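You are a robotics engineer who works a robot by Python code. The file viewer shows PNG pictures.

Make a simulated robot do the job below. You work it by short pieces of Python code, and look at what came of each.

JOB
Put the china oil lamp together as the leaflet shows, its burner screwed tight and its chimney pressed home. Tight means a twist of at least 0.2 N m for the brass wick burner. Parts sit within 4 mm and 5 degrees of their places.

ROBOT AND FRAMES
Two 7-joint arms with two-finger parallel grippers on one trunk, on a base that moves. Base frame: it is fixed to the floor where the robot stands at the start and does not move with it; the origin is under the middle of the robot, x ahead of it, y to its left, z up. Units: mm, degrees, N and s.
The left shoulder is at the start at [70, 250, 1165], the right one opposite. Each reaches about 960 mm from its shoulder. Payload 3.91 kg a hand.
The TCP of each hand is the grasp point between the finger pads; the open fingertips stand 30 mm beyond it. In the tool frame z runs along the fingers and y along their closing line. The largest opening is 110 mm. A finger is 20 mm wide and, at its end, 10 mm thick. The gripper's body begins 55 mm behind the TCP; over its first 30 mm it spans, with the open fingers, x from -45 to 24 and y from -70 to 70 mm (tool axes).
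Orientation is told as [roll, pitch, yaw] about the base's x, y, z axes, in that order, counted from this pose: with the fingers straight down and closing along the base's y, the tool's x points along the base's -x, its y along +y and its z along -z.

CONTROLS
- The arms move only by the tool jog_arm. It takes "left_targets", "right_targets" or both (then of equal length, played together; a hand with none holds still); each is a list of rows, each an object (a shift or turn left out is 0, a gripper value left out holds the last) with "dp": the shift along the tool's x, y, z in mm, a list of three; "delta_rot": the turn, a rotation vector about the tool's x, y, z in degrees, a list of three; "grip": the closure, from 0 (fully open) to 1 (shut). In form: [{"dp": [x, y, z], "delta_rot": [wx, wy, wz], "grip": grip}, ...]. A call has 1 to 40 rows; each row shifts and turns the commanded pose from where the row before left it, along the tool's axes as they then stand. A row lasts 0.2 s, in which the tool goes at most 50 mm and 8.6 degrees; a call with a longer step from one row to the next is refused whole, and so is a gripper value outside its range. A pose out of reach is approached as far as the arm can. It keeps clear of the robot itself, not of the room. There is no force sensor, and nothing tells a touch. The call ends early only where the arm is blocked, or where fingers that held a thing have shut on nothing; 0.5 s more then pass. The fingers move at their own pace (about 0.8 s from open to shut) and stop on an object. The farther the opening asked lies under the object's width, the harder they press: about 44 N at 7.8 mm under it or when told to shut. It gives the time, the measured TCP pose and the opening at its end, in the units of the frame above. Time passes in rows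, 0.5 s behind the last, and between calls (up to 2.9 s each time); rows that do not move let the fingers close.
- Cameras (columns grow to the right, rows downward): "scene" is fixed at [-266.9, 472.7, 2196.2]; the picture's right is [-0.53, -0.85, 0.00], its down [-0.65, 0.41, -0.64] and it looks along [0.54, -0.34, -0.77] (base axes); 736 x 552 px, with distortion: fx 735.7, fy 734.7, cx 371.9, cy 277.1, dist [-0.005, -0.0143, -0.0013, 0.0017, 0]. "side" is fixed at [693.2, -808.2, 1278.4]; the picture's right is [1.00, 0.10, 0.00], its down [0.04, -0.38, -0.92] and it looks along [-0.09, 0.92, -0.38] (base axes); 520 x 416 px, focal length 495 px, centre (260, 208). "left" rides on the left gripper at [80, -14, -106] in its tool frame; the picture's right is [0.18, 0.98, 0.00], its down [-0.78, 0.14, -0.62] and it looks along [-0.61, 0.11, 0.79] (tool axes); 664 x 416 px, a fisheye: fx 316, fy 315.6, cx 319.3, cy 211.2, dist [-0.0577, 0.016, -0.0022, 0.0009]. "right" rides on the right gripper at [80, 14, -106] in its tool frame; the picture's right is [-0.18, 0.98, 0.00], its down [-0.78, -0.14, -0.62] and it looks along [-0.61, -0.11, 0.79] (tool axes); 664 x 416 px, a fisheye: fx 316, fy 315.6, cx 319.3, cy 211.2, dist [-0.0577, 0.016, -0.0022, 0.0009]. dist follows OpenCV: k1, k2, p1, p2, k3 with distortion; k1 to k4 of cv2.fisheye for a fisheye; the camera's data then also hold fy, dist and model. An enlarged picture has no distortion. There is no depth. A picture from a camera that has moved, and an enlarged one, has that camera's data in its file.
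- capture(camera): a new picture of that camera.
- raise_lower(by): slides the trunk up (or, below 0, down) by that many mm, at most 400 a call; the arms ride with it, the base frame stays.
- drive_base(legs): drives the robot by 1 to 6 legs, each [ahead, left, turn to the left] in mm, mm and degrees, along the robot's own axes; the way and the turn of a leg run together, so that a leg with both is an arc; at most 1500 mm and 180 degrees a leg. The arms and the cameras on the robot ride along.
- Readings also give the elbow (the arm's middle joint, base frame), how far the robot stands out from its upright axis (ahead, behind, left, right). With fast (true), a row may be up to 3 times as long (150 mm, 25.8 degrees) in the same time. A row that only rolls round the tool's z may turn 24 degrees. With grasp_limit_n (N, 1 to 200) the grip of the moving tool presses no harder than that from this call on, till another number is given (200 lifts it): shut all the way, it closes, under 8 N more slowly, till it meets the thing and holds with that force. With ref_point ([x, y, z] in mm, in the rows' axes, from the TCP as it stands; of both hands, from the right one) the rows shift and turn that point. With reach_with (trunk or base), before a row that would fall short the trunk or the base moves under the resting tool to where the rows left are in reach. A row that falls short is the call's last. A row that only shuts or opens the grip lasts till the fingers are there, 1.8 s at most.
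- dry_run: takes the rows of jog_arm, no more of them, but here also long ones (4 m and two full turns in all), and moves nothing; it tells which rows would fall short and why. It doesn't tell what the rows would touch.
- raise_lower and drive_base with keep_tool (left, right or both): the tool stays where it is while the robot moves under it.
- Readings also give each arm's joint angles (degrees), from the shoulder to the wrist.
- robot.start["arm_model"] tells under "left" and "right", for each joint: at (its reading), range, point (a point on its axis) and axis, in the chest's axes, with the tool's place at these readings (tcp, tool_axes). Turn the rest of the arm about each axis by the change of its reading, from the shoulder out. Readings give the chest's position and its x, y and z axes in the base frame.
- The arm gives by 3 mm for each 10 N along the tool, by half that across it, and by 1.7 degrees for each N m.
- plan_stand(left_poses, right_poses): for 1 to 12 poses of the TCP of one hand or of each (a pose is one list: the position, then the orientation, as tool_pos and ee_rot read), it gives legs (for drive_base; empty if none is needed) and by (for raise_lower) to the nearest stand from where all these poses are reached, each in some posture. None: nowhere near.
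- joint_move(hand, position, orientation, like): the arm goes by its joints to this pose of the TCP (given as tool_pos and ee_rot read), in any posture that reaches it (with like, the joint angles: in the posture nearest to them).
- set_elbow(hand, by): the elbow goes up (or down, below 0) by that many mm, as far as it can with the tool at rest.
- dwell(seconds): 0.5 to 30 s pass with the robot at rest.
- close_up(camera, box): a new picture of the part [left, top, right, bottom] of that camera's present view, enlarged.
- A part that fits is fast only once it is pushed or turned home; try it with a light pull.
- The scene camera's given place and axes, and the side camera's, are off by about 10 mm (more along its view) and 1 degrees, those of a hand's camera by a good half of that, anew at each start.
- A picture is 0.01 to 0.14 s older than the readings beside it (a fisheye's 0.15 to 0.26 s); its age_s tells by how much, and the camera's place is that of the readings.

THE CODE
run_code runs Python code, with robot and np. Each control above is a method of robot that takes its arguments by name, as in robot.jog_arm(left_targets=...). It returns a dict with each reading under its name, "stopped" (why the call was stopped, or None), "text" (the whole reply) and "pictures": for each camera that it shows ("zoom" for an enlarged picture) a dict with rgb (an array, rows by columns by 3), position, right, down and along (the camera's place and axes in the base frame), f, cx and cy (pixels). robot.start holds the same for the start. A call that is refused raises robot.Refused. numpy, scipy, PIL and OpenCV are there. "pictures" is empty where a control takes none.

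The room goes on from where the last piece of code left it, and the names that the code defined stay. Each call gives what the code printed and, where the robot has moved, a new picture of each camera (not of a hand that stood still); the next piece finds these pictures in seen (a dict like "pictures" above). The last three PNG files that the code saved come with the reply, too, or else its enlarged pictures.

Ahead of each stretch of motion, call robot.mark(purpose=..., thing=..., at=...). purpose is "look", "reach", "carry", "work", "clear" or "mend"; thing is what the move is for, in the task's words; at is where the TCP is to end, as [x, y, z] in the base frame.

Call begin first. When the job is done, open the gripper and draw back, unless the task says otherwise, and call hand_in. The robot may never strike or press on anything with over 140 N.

Request:
begin()

```text
The code runs in /workdir/runs/start0.
time_s: 0.0
left_tool_pos: [563.8, 238.9, 1182.5]
left_ee_rot: [0.0, 0.1, 0.0]
left_opening: 109.9
left_joint angles: [97.9, 43.7, -68.7, 98.8, -79.5, 115.2, -121.5]
left_elbow: [369.6, 514.5, 1215.7]
right_tool_pos: [443.2, -232.8, 1116.5]
right_ee_rot: [0.1, 0.1, 0.0]
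right_opening: 109.8
right_joint angles: [83.9, 50.8, -57.2, 124.2, -76.9, 115.2, -104.8]
right_elbow: [335.3, -547.0, 1148.3]
trunk travel left (down, up): [-600.0, 340.0]
robot x, y, heading: [0.8, -3.8, -0.2]
stands out: [619.0, 290.0, 596.0, 630.0]
chest position: [3.8, -0.8, 1165.5]
chest axes: [[1.0, 0.0, -0.0038], [0.0, 1.0, 0.0001], [0.0038, -0.0001, 1.0]]
at 0 s; pictures: scene, right, left, side
```

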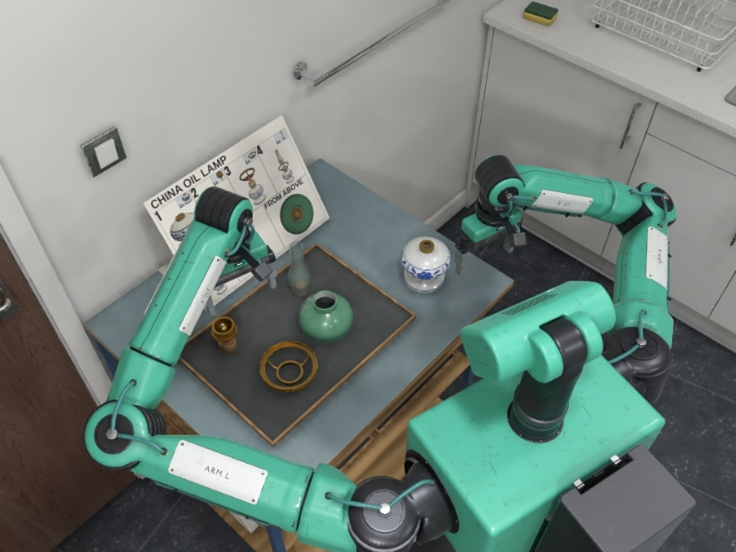

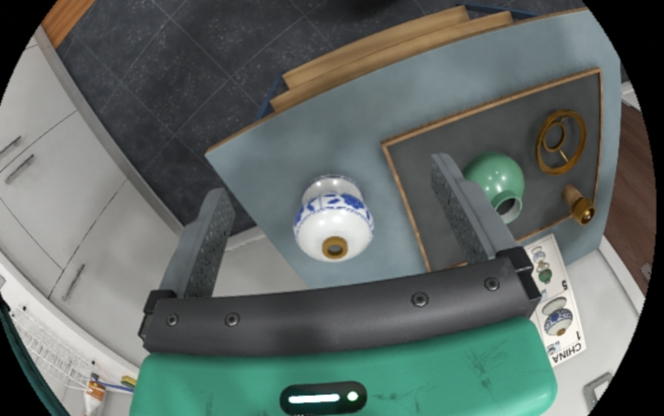

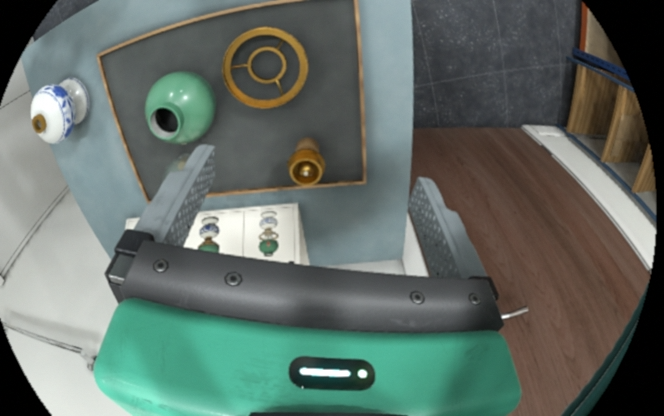

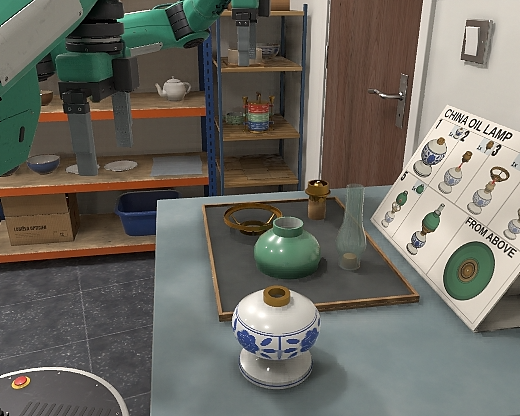

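```python
from PIL import Image
def sv(p,name):
    Image.fromarray(p['rgb']).save(name)
r=robot.close_up(camera='side',box=[370,90,520,330]); print(r['text']); sv(r['pictures']['zoom'],'a.png'); print({k:v for k,v in r['pictures']['zoom'].items() if k!='rgb'})
r=robot.close_up(camera='scene',box=[135,105,335,265]); sv(r['pictures']['zoom'],'b.png')
r=robot.close_up(camera='side',box=[200,160,400,400]); sv(r['pictures']['zoom'],'c.png')
print(robot.start.keys()); print(robot.start['arm_model'])
```

```text
1.73 times; it has an f, cx and cy of its own
{'position': array([ 693.2, -808.2, 1278.4]), 'right': array([0.9953, 0.0973, 0.    ]), 'down': array([ 0.0371, -0.3792, -0.9246]), 'along': array([-0.09  ,  0.9202, -0.381 ]), 'f': 857.3, 'cx': 69.3, 'cy': 204.5, 'age_s': 0.047}
dict_keys(['stopped', 'text', 'time_s', 'left_tool_pos', 'left_ee_rot', 'left_opening', 'left_joint angles', 'left_elbow', 'right_tool_pos', 'right_ee_rot', 'right_opening', 'right_joint angles', 'right_elbow', 'trunk travel left (down, up)', 'robot x, y, heading', 'stands out', 'chest position', 'chest axes', 'pictures', 'arm_model'])
{'left': {'at': [97.89, 43.74, -68.71, 98.82, -79.52, 115.23, -121.51], 'range': [[-66.0, 170.0], [-23.0, 147.0], [-147.0, 147.0], [2.0, 144.0], [-164.0, 164.0], [-115.0, 115.0], [-172.0, 172.0]], 'point': [[65.6, 174.5, 0.6], [65.6, 250.1, 0.6], [151.4, 333.1, 12.8], [363.4, 513.2, 50.3], [435.0, 433.5, 104.6], [553.2, 239.4, 212.6], [553.6, 239.4, 157.6]], 'axis': [[0.0, -1.0, 0.0001], [-0.1411, 0.0001, 0.99], [-0.7153, -0.6914, -0.1019], [0.3799, -0.2624, -0.887], [-0.47, 0.7712, -0.4294], [0.8525, 0.5226, 0.0056], [-0.0066, 0.0001, 1.0]], 'slides': [False, False, False, False, False, False, False], 'tcp': [554.5, 239.4, 22.6], 'tool_axes': [[-1.0, -0.0001, -0.0066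], [-0.0001, 1.0, -0.0001], [0.0066, -0.0001, -1.0]]}, 'right': {'at': [83.86, 50.77, -57.2, 124.22, -76.9, 115.17, -104.78], 'range': [[-66.0, 170.0], [-23.0, 147.0], [-147.0, 147.0], [2.0, 144.0], [-164.0, 164.0], [-115.0, 115.0], [-172.0, 172.0]], 'point': [[65.6, -174.3, 0.6], [65.6, -249.9, 0.6], [141.1, -342.9, -7.2], [331.3, -549.1, -16.1], [376.6, -452.3, 38.7], [434.0, -232.1, 146.0], [434.3, -232.1, 91.0]], 'axis': [[0.0, -1.0, 0.0001], [-0.1032, -0.0001, -0.9947], [0.629, -0.7747, -0.0652], [-0.3306, -0.3425, 0.8794], [0.2281, 0.8752, 0.4266], [-0.9669, 0.2551, -0.0064], [0.0066, -0.0002, -1.0]], 'slides': [False, False, False, False, False, False, False], 'tcp': [435.2, -232.2, -44.0], 'tool_axes': [[-1.0, -0.0001, -0.0066], [-0.0001, 1.0, -0.0002], [0.0066, -0.0002, -1.0]]}}
at 0 s; pictures: a.png, b.png, c.png
```

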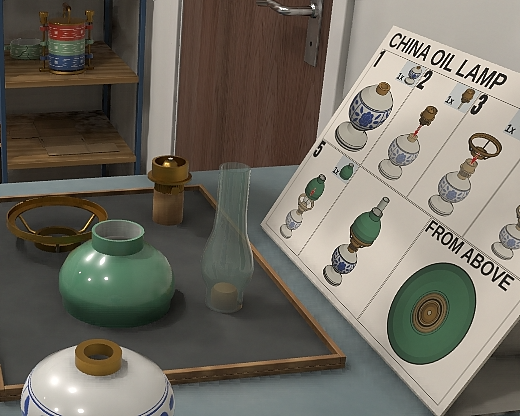

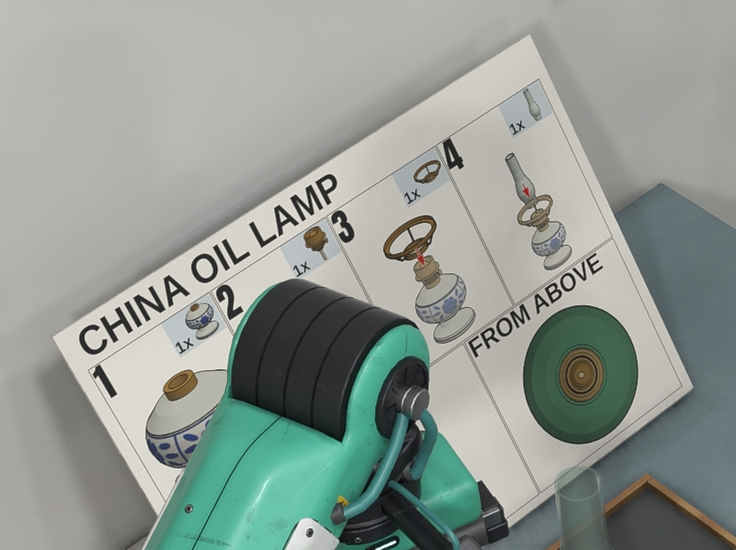

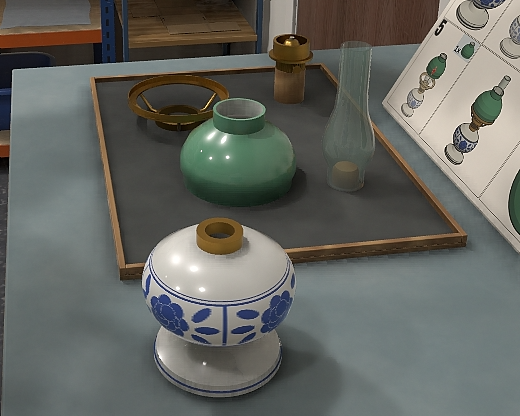

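```python
def cu(cam,box,name):
    r=robot.close_up(camera=cam,box=box); p=r['pictures']['zoom']; 
    if name: sv(p,name)
    return p
cu('side',[415,115,495,200],'a.png')
cu('side',[380,175,460,260],'b.png')
cu('scene',[210,130,300,215],'c.png')
```

```text
at 0 s; pictures: a.png, b.png, c.png
```

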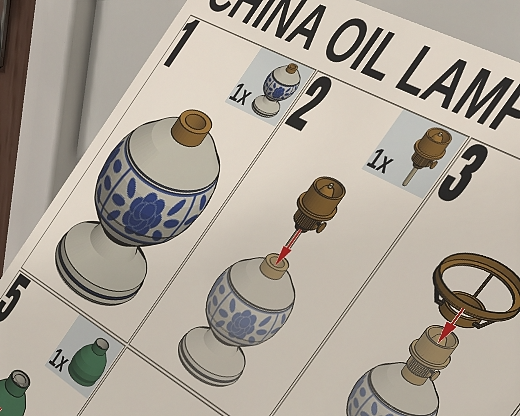

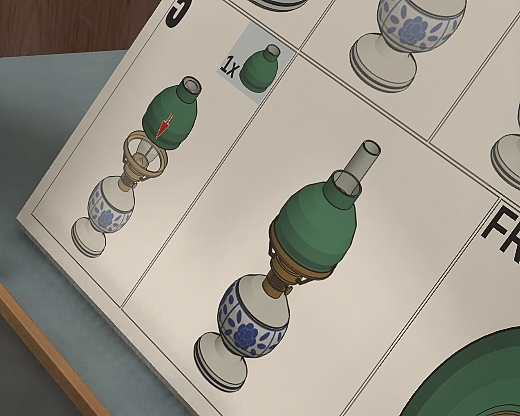

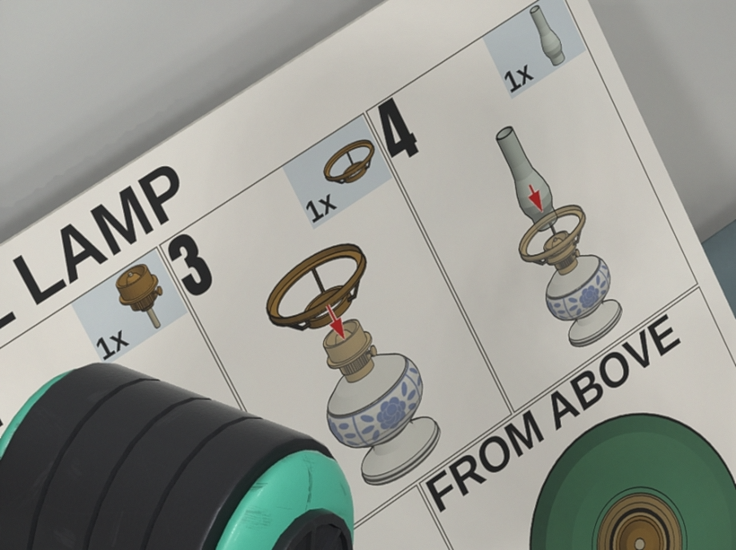

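```python
S1=cu('side',[280,165,370,237],'a.png')
S2=cu('side',[215,185,325,273],'b.png')
S3=cu('side',[205,280,350,396],'c.png')
```

```text
at 0 s; pictures: a.png, b.png, c.png
```

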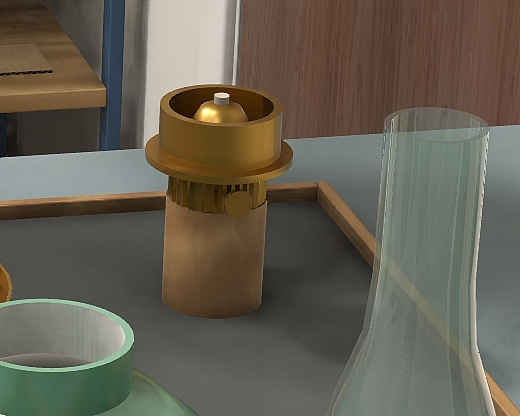

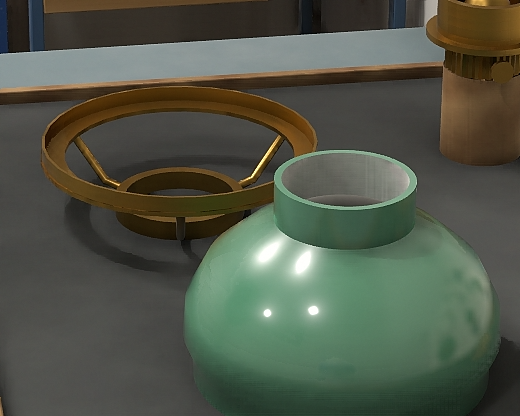

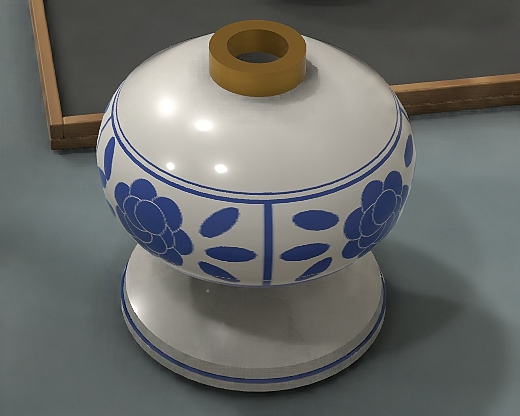

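```python
C1=cu('scene',[195,295,335,400],'a.png')
C2=cu('scene',[245,235,390,344],'b.png')
C3=cu('scene',[365,220,488,312],'c.png')
```

```text
at 0 s; pictures: a.png, b.png, c.png
```

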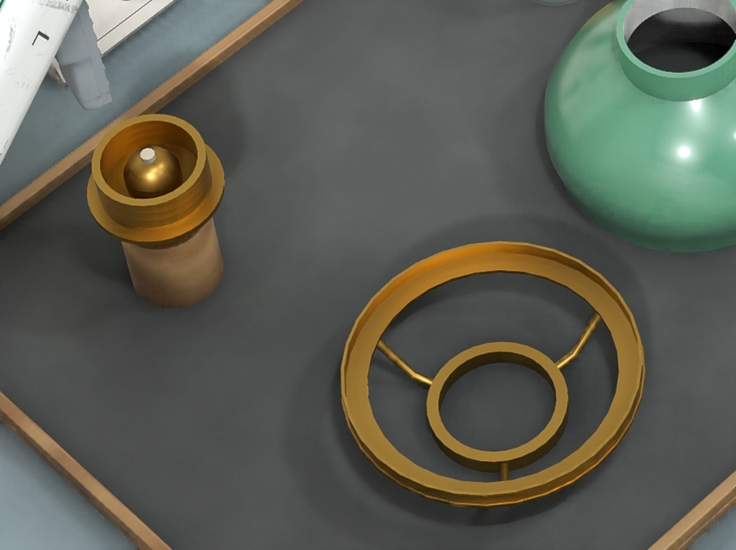

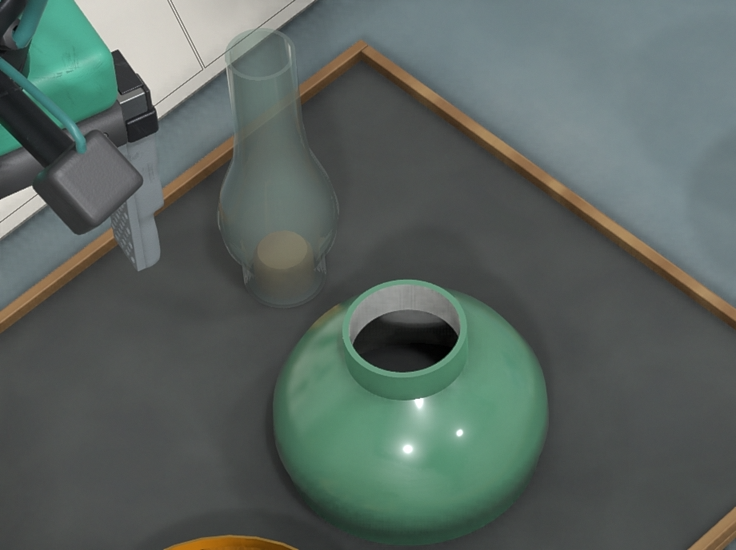

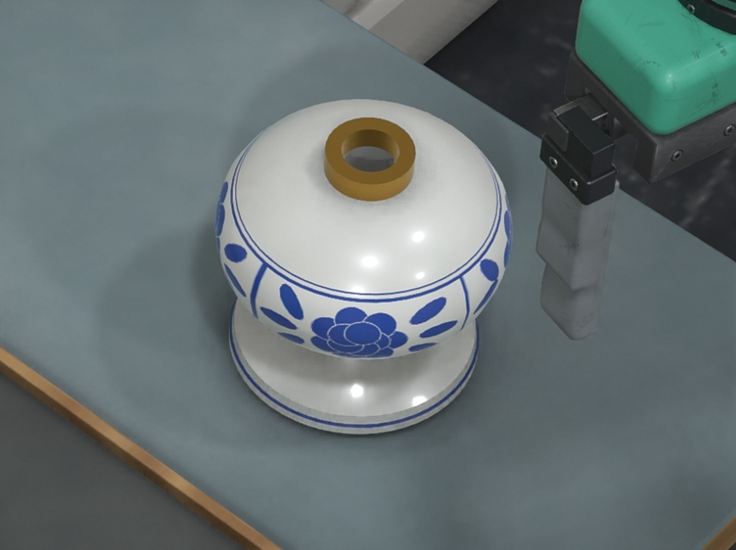

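```python
L1=cu('left',[215,15,345,195],'a.png')
L2=cu('left',[20,50,230,190],'b.png')
R1=cu('right',[270,165,400,275],'c.png')
for p in (L1,L2,R1,S1,S2,S3,C1,C2,C3): print({k:(v.shape if k=='rgb' else v) for k,v in p.items()})
for c,p in robot.start['pictures'].items(): print(c,{k:(v.shape if k=='rgb' else v) for k,v in p.items()})
```

```text
{'position': array([ 483. ,  224.5, 1288. ]), 'right': array([-0.1775,  0.9841,  0.0014]), 'down': array([0.7762, 0.1391, 0.615 ]), 'along': array([ 0.605 ,  0.1102, -0.7885]), 'f': 912.9, 'cx': 476.4, 'cy': 710.7, 'age_s': 0.235, 'rgb': (664, 664, 3)}
{'position': array([ 483. ,  224.5, 1288. ]), 'right': array([-0.1775,  0.9841,  0.0014]), 'down': array([0.7762, 0.1391, 0.615 ]), 'along': array([ 0.605 ,  0.1102, -0.7885]), 'f': 320.0, 'cx': 686.1, 'cy': 686.1, 'age_s': 0.235, 'rgb': (664, 664, 3)}
{'position': array([ 363.3, -217.8, 1222.6]), 'right': array([0.1789, 0.9838, 0.    ]), 'down': array([ 0.7757, -0.1411,  0.6151]), 'along': array([ 0.6052, -0.1102, -0.7884]), 'f': 1556.2, 'cx': 248.8, 'cy': 285.6, 'age_s': 0.227, 'rgb': (664, 664, 3)}
{'position': array([ 693.2, -808.2, 1278.4]), 'right': array([0.9953, 0.0973, 0.    ]), 'down': array([ 0.0371, -0.3792, -0.9246]), 'along': array([-0.09  ,  0.9202, -0.381 ]), 'f': 2857.8, 'cx': -115.6, 'cy': 248.4, 'age_s': 0.047, 'rgb': (416, 520, 3)}
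{'position': array([ 693.2, -808.2, 1278.4]), 'right': array([0.9953, 0.0973, 0.    ]), 'down': array([ 0.0371, -0.3792, -0.9246]), 'along': array([-0.09  ,  0.9202, -0.381 ]), 'f': 2338.2, 'cx': 212.7, 'cy': 108.7, 'age_s': 0.047, 'rgb': (416, 520, 3)}
{'position': array([ 693.2, -808.2, 1278.4]), 'right': array([0.9953, 0.0973, 0.    ]), 'down': array([ 0.0371, -0.3792, -0.9246]), 'along': array([-0.09  ,  0.9202, -0.381 ]), 'f': 1773.8, 'cx': 197.2, 'cy': -258.2, 'age_s': 0.047, 'rgb': (416, 520, 3)}
{'position': array([-266.9,  472.7, 2196.2]), 'right': array([-0.5339, -0.8455,  0.    ]), 'down': array([-0.6502,  0.4106, -0.6393]), 'along': array([ 0.5405, -0.3413, -0.769 ]), 'f': 3840.6, 'cx': 927.3, 'cy': -93.5, 'age_s': 0.055, 'rgb': (550, 736, 3)}
{'position': array([-266.9,  472.7, 2196.2]), 'right': array([-0.5339, -0.8455,  0.    ]), 'down': array([-0.6502,  0.4106, -0.6393]), 'along': array([ 0.5405, -0.3413, -0.769 ]), 'f': 3705.5, 'cx': 642.5, 'cy': 212.3, 'age_s': 0.055, 'rgb': (550, 736, 3)}
{'position': array([-266.9,  472.7, 2196.2]), 'right': array([-0.5339, -0.8455,  0.    ]), 'down': array([-0.6502,  0.4106, -0.6393]), 'along': array([ 0.5405, -0.3413, -0.769 ]), 'f': 4396.0, 'cx': 41.9, 'cy': 341.3, 'age_s': 0.055, 'rgb': (550, 736, 3)}
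scene {'position': array([-266.9,  472.7, 2196.2]), 'right': array([-0.5339, -0.8455,  0.    ]), 'down': array([-0.6502,  0.4106, -0.6393]), 'along': array([ 0.5405, -0.3413, -0.769 ]), 'f': 735.7, 'cx': 371.9, 'cy': 277.1, 'fy': 734.7, 'dist': array([-0.005 , -0.0143, -0.0013,  0.0017,  0.    ]), 'model': 'radial', 'age_s': 0.055, 'rgb': (552, 736, 3)}
right {'position': array([ 363.3, -217.8, 1222.6]), 'right': array([0.1789, 0.9838, 0.    ]), 'down': array([ 0.7757, -0.1411,  0.6151]), 'along': array([ 0.6052, -0.1102, -0.7884]), 'f': 316.0, 'cx': 319.3, 'cy': 211.2, 'fy': 315.6, 'dist': array([-0.0577,  0.016 , -0.0022,  0.0009]), 'model': 'fisheye', 'age_s': 0.227, 'rgb': (416, 664, 3)}
left {'position': array([ 483. ,  224.5, 1288. ]), 'right': array([-0.1775,  0.9841,  0.0014]), 'down': array([0.7762, 0.1391, 0.615 ]), 'along': array([ 0.605 ,  0.1102, -0.7885]), 'f': 316.0, 'cx': 319.3, 'cy': 211.2, 'fy': 315.6, 'dist': array([-0.0577,  0.016 , -0.0022,  0.0009]), 'model': 'fisheye', 'age_s': 0.235, 'rgb': (416, 664, 3)}
side {'position': array([ 693.2, -808.2, 1278.4]), 'right': array([0.9953, 0.0973, 0.    ]), 'down': array([ 0.0371, -0.3792, -0.9246]), 'along': array([-0.09  ,  0.9202, -0.381 ]), 'f': 494.6, 'cx': 260.0, 'cy': 208.0, 'age_s': 0.047, 'rgb': (416, 520, 3)}
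at 0 s; pictures: a.png, b.png, c.png
```

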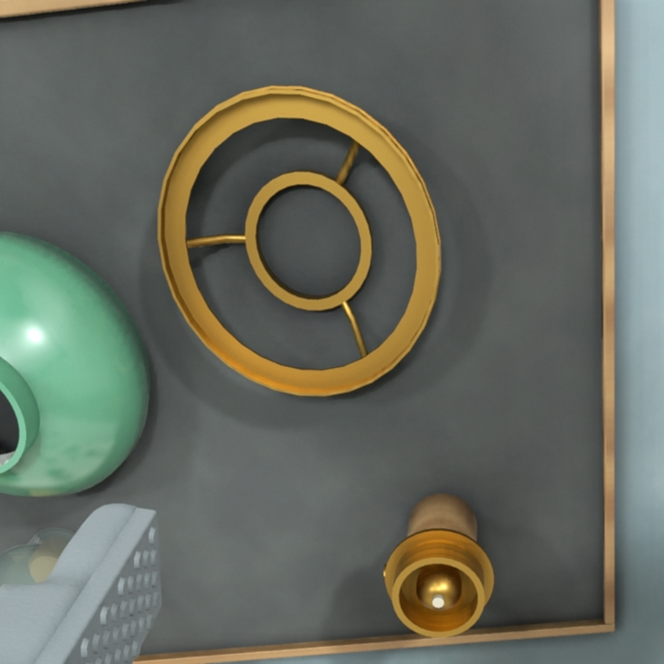

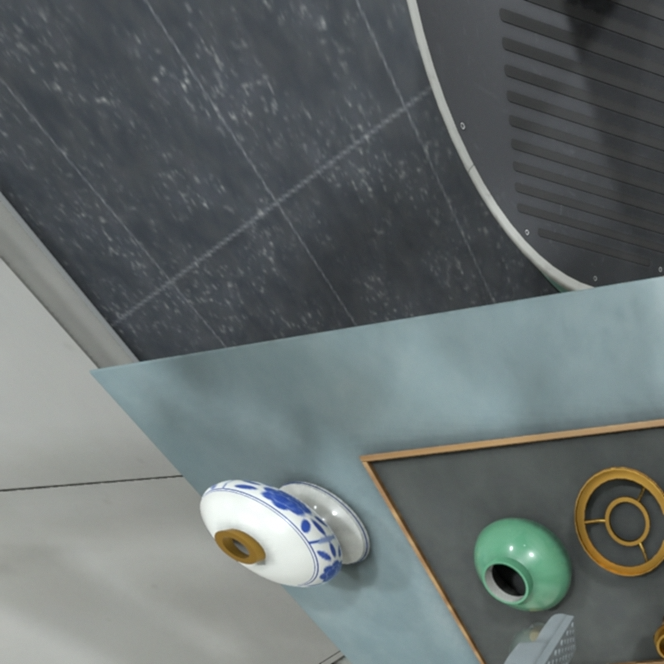

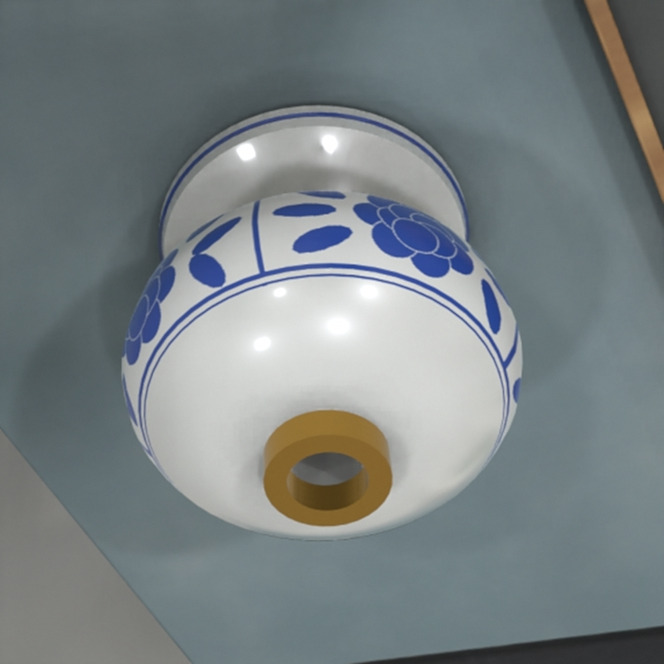

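```python
import cv2
from scipy.spatial.transform import Rotation as Rot
from scipy.optimize import least_squares
np.set_printoptions(precision=2,suppress=True,linewidth=160)
def axes(p): return np.array([p['right'],p['down'],p['along']],float)
def ray(p,uv):
    u,v=uv
    if p.get('model')=='fisheye':
        K=np.array([[p['f'],0,p['cx']],[0,p['fy'],p['cy']],[0,0,1]])
        x,y=cv2.fisheye.undistortPoints(np.array([[[u,v]]],float),K,np.array(p['dist'],float))[0,0]
    elif p.get('model')=='radial':
        K=np.array([[p['f'],0,p['cx']],[0,p['fy'],p['cy']],[0,0,1]])
        x,y=cv2.undistortPoints(np.array([[[u,v]]],float),K,np.array(p['dist'],float))[0,0]
    else:
        x,y=(u-p['cx'])/p['f'],(v-p['cy'])/p['f']
    d=axes(p).T@np.array([x,y,1.]); return np.array(p['position'],float),d/np.linalg.norm(d)
def proj(p,X):
    X=np.atleast_2d(np.array(X,float)); c=(X-p['position'])@axes(p).T
    if p.get('model')=='fisheye':
        r=np.hypot(c[:,0],c[:,1]); th=np.arctan2(r,c[:,2]); k=p['dist']
        td=th*(1+k[0]*th**2+k[1]*th**4+k[2]*th**6+k[3]*th**8)
        return np.c_[p['f']*td*c[:,0]/r+p['cx'],p['fy']*td*c[:,1]/r+p['cy']]
    x,y=c[:,0]/c[:,2],c[:,1]/c[:,2]
    if p.get('model')=='radial':
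        k1,k2,p1,p2,k3=p['dist']; r2=x*x+y*y; g=1+k1*r2+k2*r2*r2+k3*r2**3
        xd=x*g+2*p1*x*y+p2*(r2+2*x*x); yd=y*g+p1*(r2+2*y*y)+2*p2*x*y
        return np.c_[p['f']*xd+p['cx'],p['fy']*yd+p['cy']]
    return np.c_[p['f']*x+p['cx'],p['f']*y+p['cy']]
def tri(obs):
    A=np.zeros((3,3));b=np.zeros(3);rs=[ray(p,uv) for p,uv in obs]
    for o,d in rs:
        M=np.eye(3)-np.outer(d,d);A+=M;b+=M@o
    X=np.linalg.solve(A,b)
    return X,[round(float(np.linalg.norm(np.cross(X-o,d))),1) for o,d in rs]
def onz(p,uv,z):
    o,d=ray(p,uv); return o+d*(z-o[2])/d[2]
print('collar',tri([(S3,(258,42)),(C3,(370,150)),(R1,(328,481)),(L2,(236,547))]))
print('wick',tri([(S1,(222,95)),(C1,(148,153)),(L1,(438,602))]))
print('ringin',tri([(S2,(180,183)),(C1,(497,402)),(L1,(309,241))]))
print('ringout',tri([(S2,(180,141)),(C1,(493,368)),(L1,(299,241))]))
print('shade',tri([(S2,(345,179)),(C2,(405,328)),(L2,(504,584))]))
print('chim',tri([(S1,(436,125)),(C2,(260,54))]))
P0=robot.start['pictures']
print('table corner',tri([(P0['scene'],(514,281)),(P0['right'],(206,153)),(L2,(91,371))]))
print('tray corner',tri([(P0['scene'],(415,316)),(P0['right'],(382,142)),(L2,(362,457)),(P0['side'],(219,315))]))
```

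```text
collar (array([ 658.09, -248.79,  921.37]), [6.6, 14.8, 5.0, 9.3])
wick (array([713.45, 246.27, 905.28]), [10.0, 10.7, 1.5])
ringin (array([576.1 , 165.05, 831.43]), [8.8, 13.7, 5.3])
ringout (array([575.37, 163.65, 853.62]), [9.3, 11.3, 2.2])
shade (array([658.21,  26.21, 899.64]), [7.3, 13.1, 6.4])
chim (array([773.03,  24.49, 974.48]), [10.1, 10.1])
table corner (array([ 542.64, -448.14,  777.61]), [11.8, 10.1, 4.3])
tray corner (array([ 563.52, -159.66,  816.03]), [13.1, 5.3, 9.0, 6.9])
at 0 s; pictures: none, as the robot has not moved
```

```python
S4=cu('side',[40,75,165,185],'a.png')
S5=cu('side',[205,0,295,72],'b.png')
C4=cu('scene',[440,195,550,282],'c.png')
```

```text
at 0 s; pictures: a.png, b.png, c.png
```

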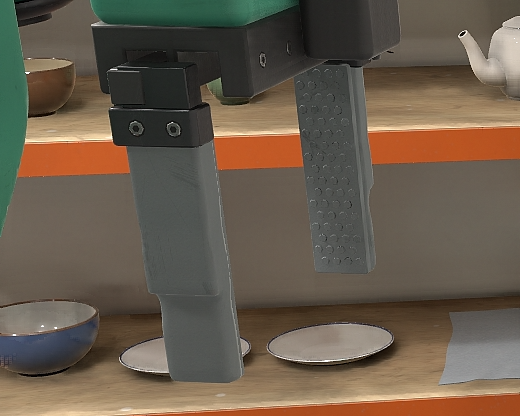

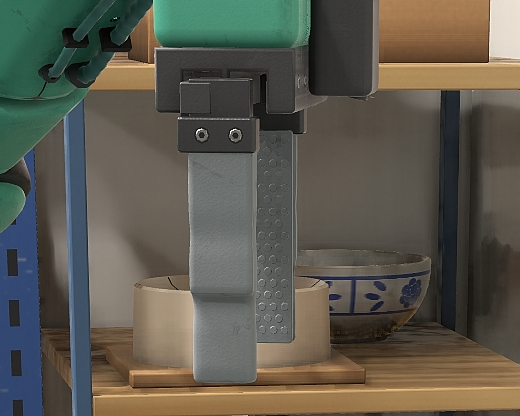

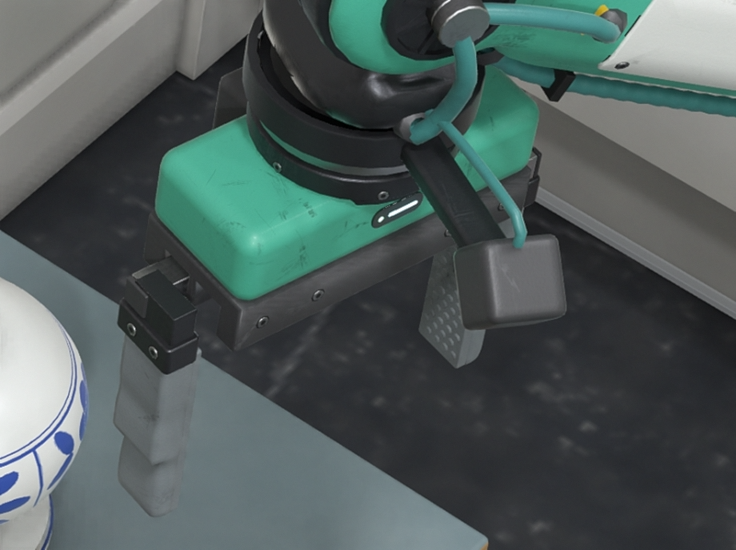

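```python
C5=cu('scene',[190,240,310,330],'a.png')
R2=cu('right',[450,55,620,235],'b.png')
R3=cu('right',[345,110,425,180],'c.png')
```

```text
at 0 s; pictures: a.png, b.png, c.png
```

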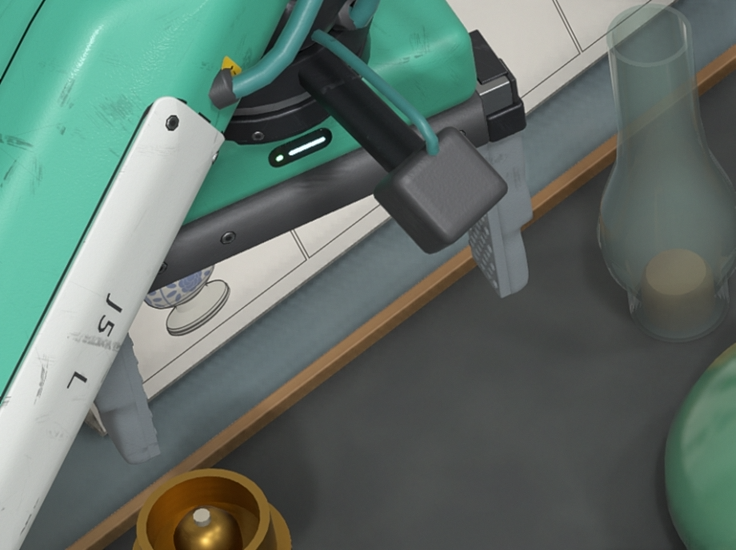

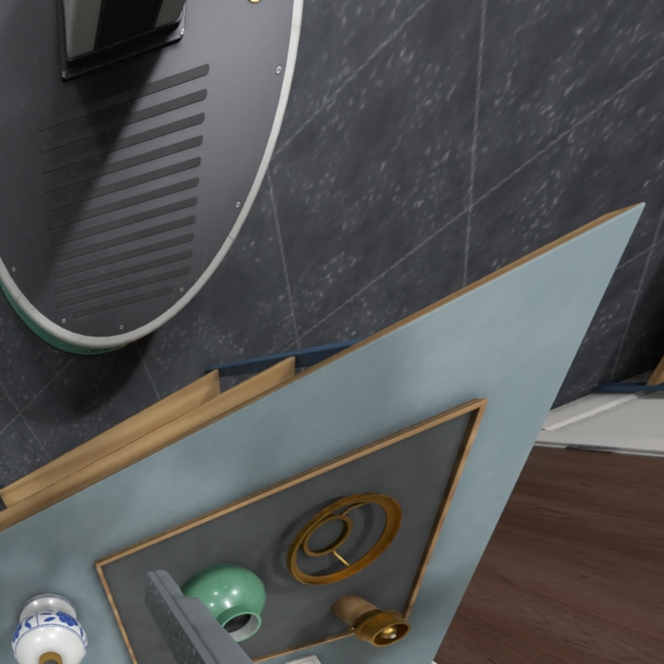

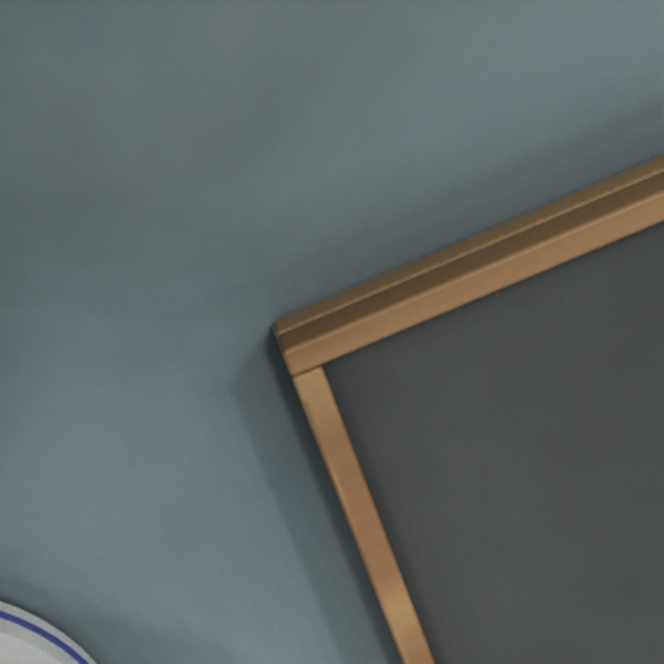

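```python
L3=cu('left',[165,130,245,210],None)
L4=cu('left',[390,165,470,245],None)
R4=cu('right',[180,175,260,255],None)
R5=cu('right',[410,140,490,220],None)
Image.fromarray(np.hstack([L3['rgb'],L4['rgb']])).save('a.png')
Image.fromarray(np.hstack([R4['rgb'],R5['rgb']])).save('b.png')
S6=cu('side',[190,185,278,255],None);S7=cu('side',[190,280,278,350],None);S8=cu('side',[350,255,438,325],None);S9=cu('side',[305,180,420,276],None)
Image.fromarray(np.vstack([np.hstack([S6['rgb'],S7['rgb']]),np.hstack([S8['rgb'],S9['rgb']])])).save('c.png')
```

```text
at 0 s; pictures: a.png, b.png, c.png
```

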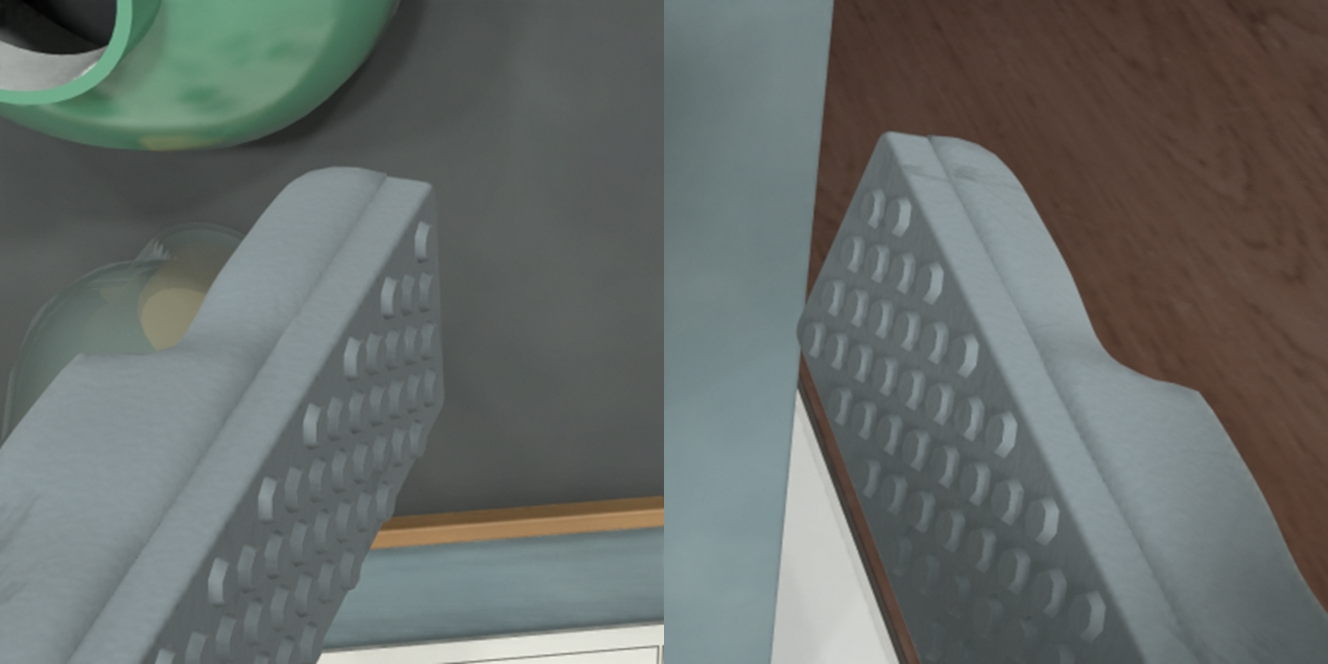

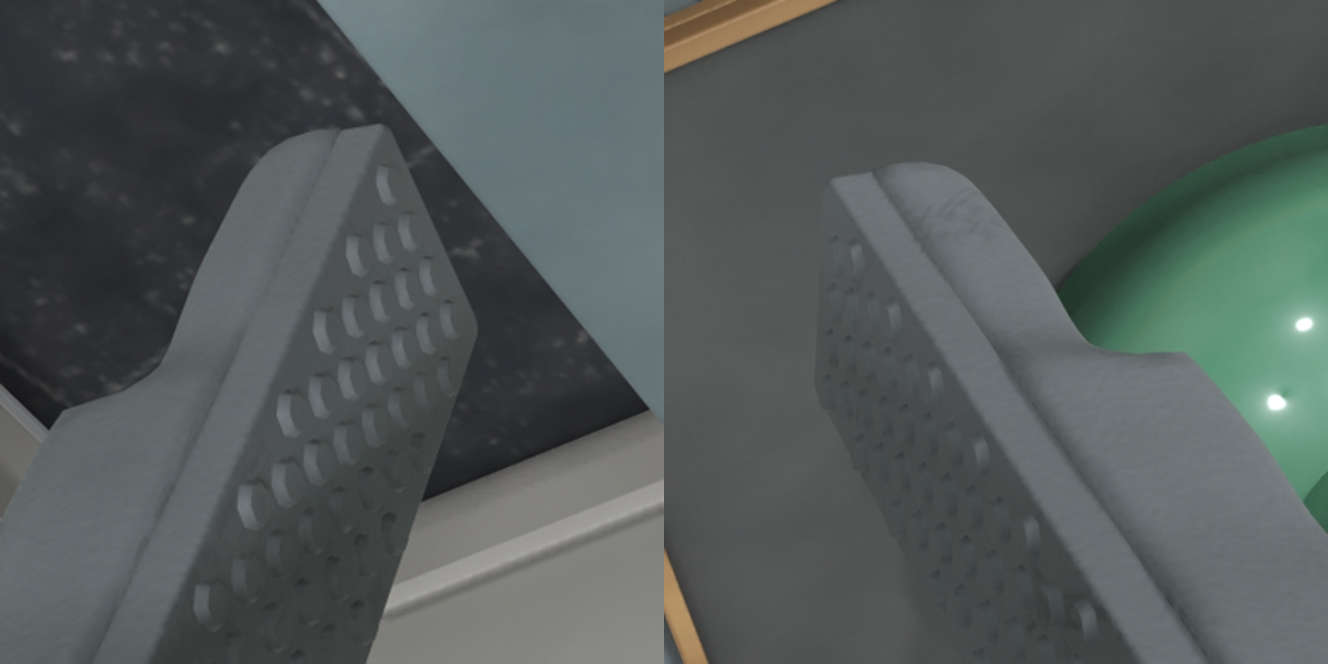

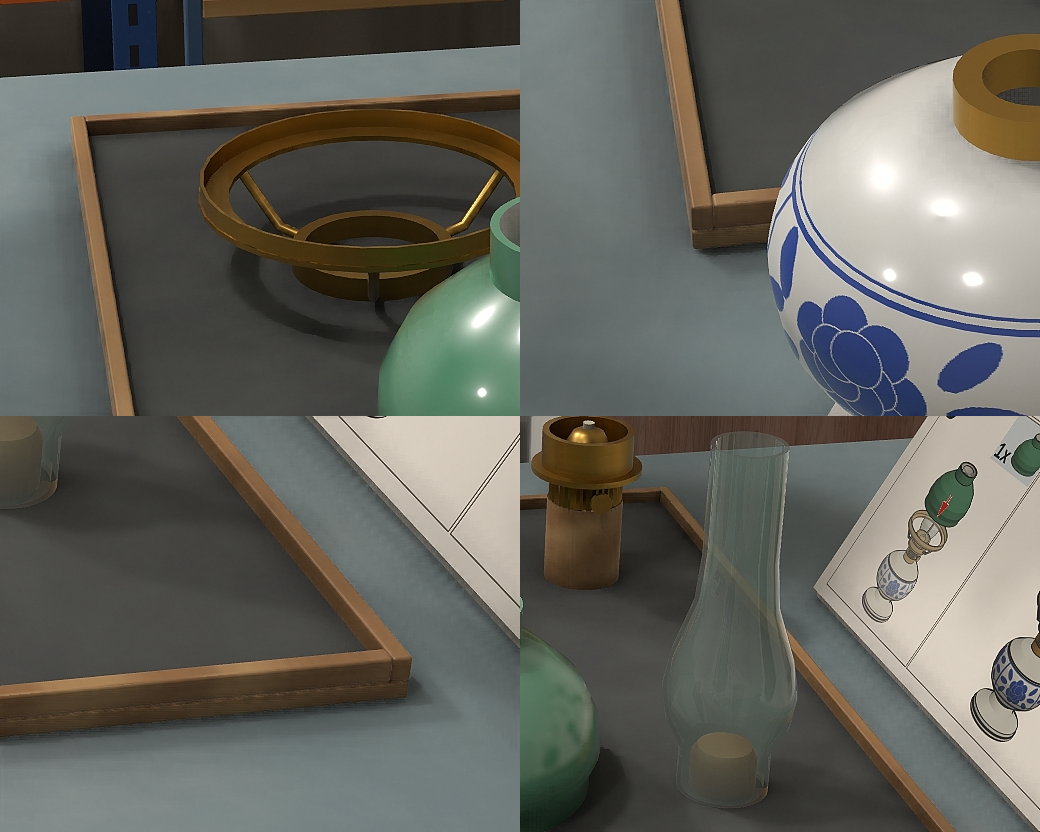

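```python
C6=cu('scene',[215,385,338,477],None); C7=cu('scene',[355,280,478,372],None)
Image.fromarray(np.hstack([C6['rgb'],C7['rgb']])).save('a.png')
L5=cu('left',[65,25,135,95],None); L6=cu('left',[135,65,225,155],None)
Image.fromarray(np.hstack([L5['rgb'],L6['rgb']])).save('b.png')
L7=cu('left',[22,75,95,150],None); R6=cu('right',[525,100,595,185],None)
Image.fromarray(np.hstack([L7['rgb'],R6['rgb']])).save('c.png')
```

```text
at 0 s; pictures: a.png, b.png, c.png
```

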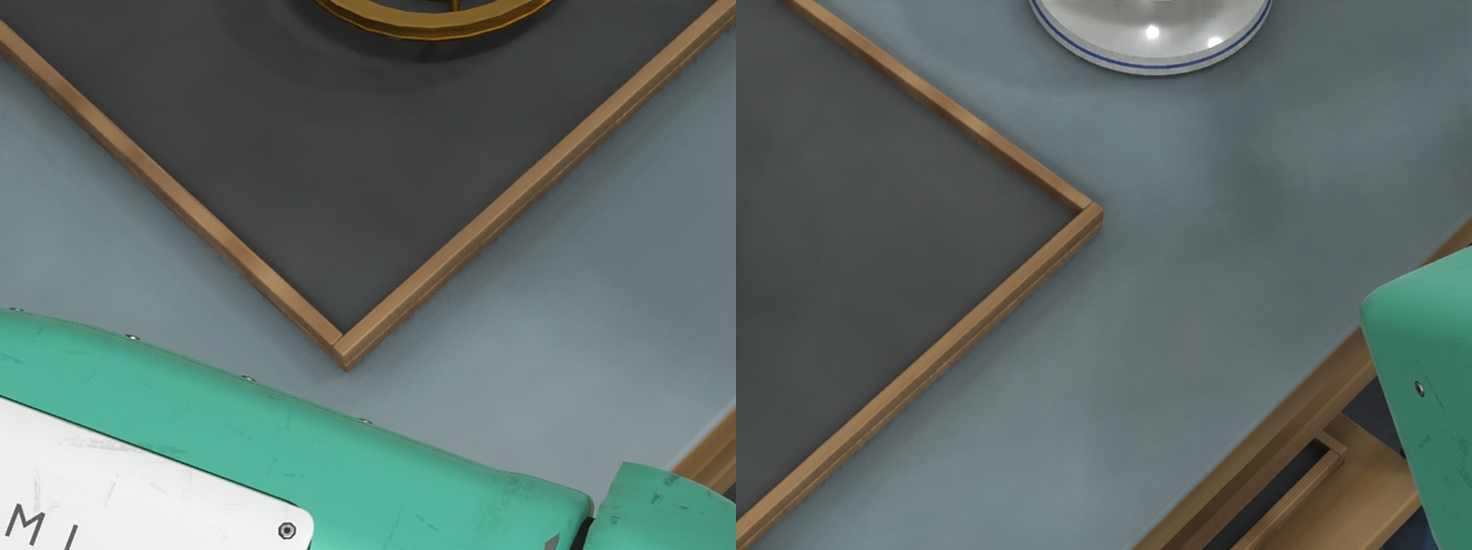

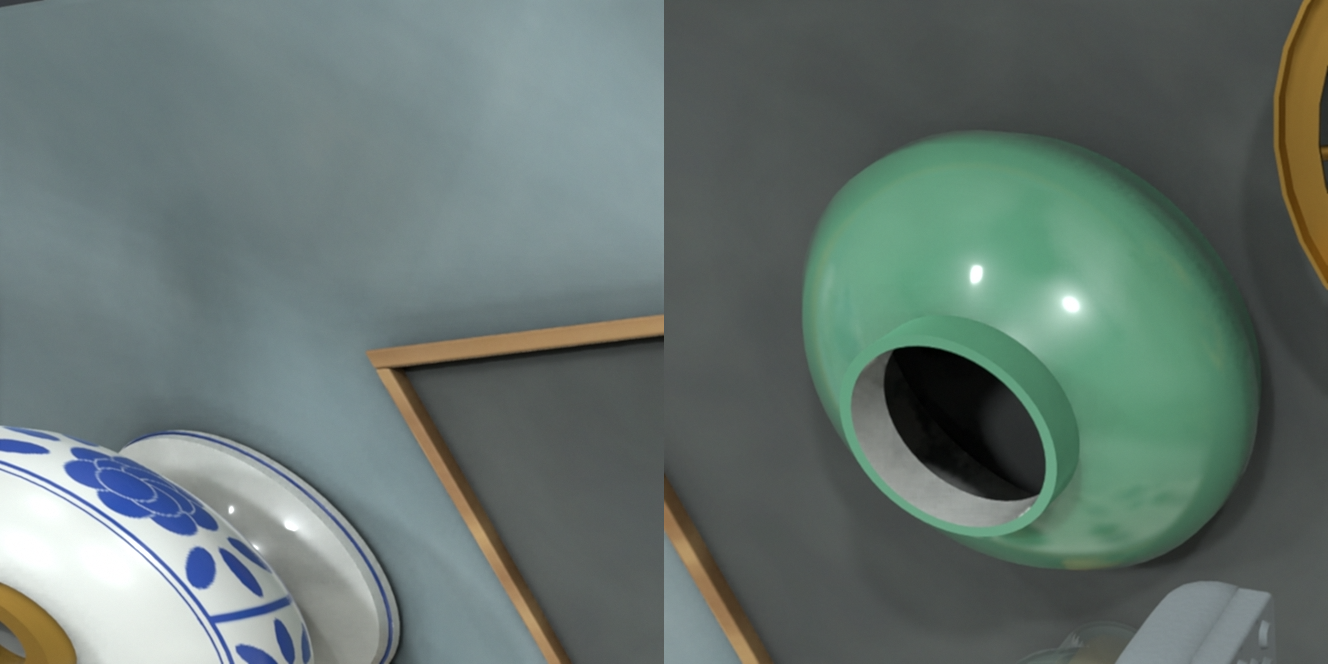

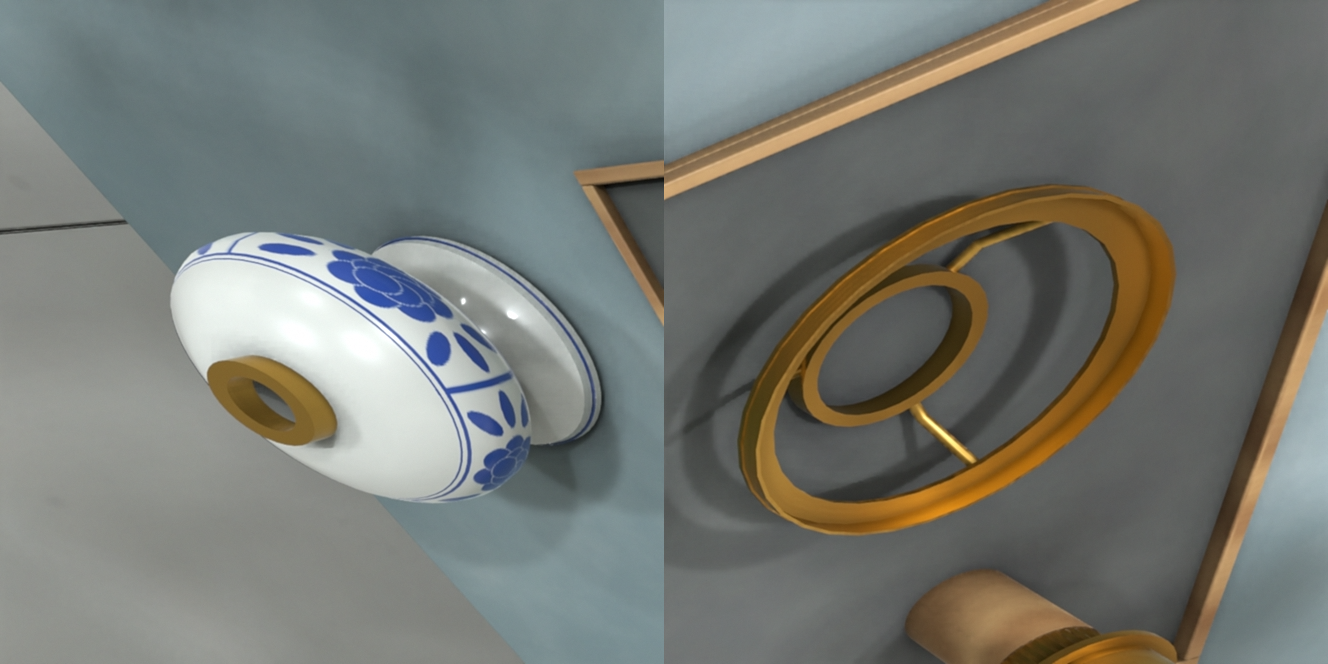

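```python
R0=np.diag([-1.,1,-1])
def Rtool(rpy): return Rot.from_euler('xyz',rpy,degrees=True).as_matrix()@R0
def rpy_of(R): return Rot.from_matrix(R@R0.T).as_euler('xyz',degrees=True)
def tp(r,h,v): return np.array(r[h+'_tool_pos'])+Rtool(r[h+'_ee_rot'])@np.array(v,float)
for n,c in (('S','side'),('C','scene'),('L','left'),('R','right')):
    for i in range(1,10):
        if n+str(i) in globals(): globals()[n+str(i)]['cam']=c
for c in P0: P0[c]['cam']=c
CAMS=['side','scene','left','right']
CORR={c:np.zeros(6) for c in CAMS}
def cor(p,d=None):
    if d is None: d=CORR[p['cam']]
    A=axes(p); U,_,Vt=np.linalg.svd(A); A=U@Vt
    q=dict(p); q['position']=np.array(p['position'])+A.T@d[:3]
    B=Rot.from_rotvec(np.radians(d[3:])).as_matrix().T@A
    q['right'],q['down'],q['along']=B; return q
st=robot.start
OBS=[]
def ob(name,*l,s=1.0):
    for p,uv in l: OBS.append((name,p,uv,s))
ob('collar',(S3,(257.5,42)),(C3,(370,150)),(R1,(328,481)),(L7,(261,402)),s=.6)
ob('wick',(S1,(222,95)),(C1,(148,153)),(L1,(438,602)),s=.5);ob('wick',(R2,(393,636)),s=1.5)
ob('ringin',(S2,(180,183)),(C1,(497,402)),(L1,(308.5,242)),(R6,(896-664,349)),s=.8)
ob('shade',(S2,(345,179)),(C2,(405,328)),(L6,(948-664,436)),s=.8)
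ob('chim',(S1,(436,125)),(C2,(260,54)),s=.8)
ob('tc',(C4,(487,541)),(P0['right'],(206,153)),(L2,(91,371)),s=2.5)
# inner top tray corners
ob('t1',(S7,(712-520,194)),(C7,(1084-736,209)),(R3,(323,366)),(L5,(393,367)),s=.5)
ob('t2',(S6,(85,121)),(C6,(343,335)),s=.7);ob('t2',(R2,(479,407)),s=2)
ob('t3',(S8,(381,648-416)),(C2,(363,52)),s=.7)
ob('t4',(S1,(318,186)),(L1,(607,624)),s=.7)
FIX=[]
def fx(r,h,v,p,uv,s): FIX.append((tp(r,h,v),p,uv,s))
fx(st,'right',[0,-65,30],S4,(203,381),1.2);fx(st,'right',[0,55,30],S4,(342,273),.8)
fx(st,'left',[0,-65,30],S5,(224,383),1.2);fx(st,'left',[-10,55,30],S5,(293,342),.8)
fx(st,'right',[10,55,30],C4,(176,508),1.2);fx(st,'right',[-10,-55,30],C4,(419,333),1);fx(st,'right',[10,-55,30],C4,(457,368),1)
fx(st,'left',[10,-55,30],C5,(503,298),1);fx(st,'left',[10,55,30],C5,(160,455),1)
fx(st,'left',[10,-55,30],L3,(433,182),.4);fx(st,'left',[-10,-55,30],L3,(444,400),.4)
fx(st,'left',[10,55,30],L4,(886-664,130),.4);fx(st,'left',[-10,55,30],L4,(796-664,332),.4)
fx(st,'right',[10,-55,30],R4,(386,123),.4);fx(st,'right',[-10,-55,30],R4,(479,327),.4)
fx(st,'right',[10,55,30],R5,(828-664,178),.4);fx(st,'right',[-10,55,30],R5,(814-664,392),.4)
def perp(p,uv,X):
    o,d=ray(p,uv); a=np.cross(d,p['down']);a/=np.linalg.norm(a);b=np.cross(d,a)
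    return np.array([(X-o)@a,(X-o)@b])
PTS={}
def BA(verbose=True):
    names=sorted({o[0] for o in OBS})
    x0=np.concatenate([CORR[c] for c in CAMS]+[tri([(cor(p),uv) for n,p,uv,s in OBS if n==m])[0] for m in names])
    def res(x):
        cs={c:x[6*i:6*i+6] for i,c in enumerate(CAMS)};ps={n:x[24+3*i:27+3*i] for i,n in enumerate(names)}
        r=[]
        for n,p,uv,s in OBS: r+=list(perp(cor(p,cs[p['cam']]),uv,ps[n])/s)
        for X,p,uv,s in FIX: r+=list(perp(cor(p,cs[p['cam']]),uv,X)/s)
        for c in CAMS:
            k=1 if c in('side','scene') else .55
            r+=list(cs[c]/(k*np.array([7,7,12,.7,.7,.7])))
        return np.array(r)
    so=least_squares(res,x0);x=so.x;cov=np.sqrt(np.diag(np.linalg.inv(so.jac.T@so.jac)))
    for i,c in enumerate(CAMS): CORR[c]=x[6*i:6*i+6]; print(c,CORR[c],cov[6*i:6*i+6])
    for i,n in enumerate(names): PTS[n]=x[24+3*i:27+3*i]; print(n,PTS[n],cov[24+3*i:27+3*i],[(p['cam'][:2],round(float(np.linalg.norm(perp(cor(p),uv,PTS[n]))),1)) for m,p,uv,s in OBS if m==n])
    print([(p['cam'][:2],perp(cor(p),uv,X).round(1).tolist()) for X,p,uv,s in FIX]); print('cost',so.cost)
BA()
```

```text
side [ 0.27  2.87 -3.73 -0.76 -0.05 -0.29] [2.17 1.92 2.54 0.12 0.14 0.17]
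scene [-3.26 -5.98 -5.95  0.08 -0.23 -0.36] [4.09 4.46 2.24 0.18 0.15 0.09]
left [ 1.83 -0.08 -8.74 -0.15 -0.28  0.12] [0.51 0.6  0.6  0.19 0.14 0.08]
right [-5.79 -6.45 -6.4  -0.09  0.16  0.4 ] [0.46 0.63 0.59 0.2  0.12 0.1 ]
chim [782.03  26.73 965.99] [1.19 1.02 1.3 ] [('si', 0.0), ('sc', 0.0)]
collar [ 661.51 -254.55  917.62] [1.09 0.72 1.19] [('si', 0.3), ('sc', 0.2), ('ri', 0.4), ('le', 0.0)]
ringin [581.52 162.9  817.99] [1.18 0.82 1.22] [('si', 1.9), ('sc', 1.0), ('le', 0.6), ('ri', 1.5)]
shade [663.84  22.39 890.86] [1.08 0.81 1.16] [('si', 0.1), ('sc', 0.3), ('le', 0.2)]
t1 [ 570.45 -159.52  812.02] [1.11 0.68 1.19] [('si', 0.7), ('sc', 0.4), ('ri', 0.7), ('le', 0.3)]
t2 [451.98 272.11 812.12] [1.28 0.97 1.36] [('si', 0.5), ('sc', 0.5), ('ri', 0.7)]
t3 [885.5  -73.78 812.78] [1.73 1.17 1.82] [('si', 0.2), ('sc', 0.2)]
t4 [768.25 358.67 812.35] [1.53 1.41 1.65] [('si', 0.1), ('le', 0.1)]
tc [ 534.87 -435.91  799.04] [2.64 3.85 4.98] [('sc', 1.1), ('ri', 2.6), ('le', 1.8)]
wick [721.71 247.85 893.13] [1.11 0.82 1.13] [('si', 0.1), ('sc', 0.2), ('le', 0.2), ('ri', 1.0)]
[('si', [0.3, -0.4]), ('si', [0.4, 0.3]), ('si', [-0.3, 0.5]), ('si', [0.0, 0.3]), ('sc', [-1.7, 0.3]), ('sc', [0.3, 0.9]), ('sc', [0.0, -0.5]), ('sc', [1.8, -0.2]), ('sc', [-0.2, 0.7]), ('le', [-0.1, 0.4]), ('le', [-0.1, -0.5]), ('le', [0.0, 0.4]), ('le', [0.2, -0.2]), ('ri', [-0.0, 0.3]), ('ri', [-0.3, -0.3]), ('ri', [0.2, 0.3]), ('ri', [0.0, -0.1])]
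cost 24.74571769679275
at 0 s; pictures: none, as the robot has not moved
```

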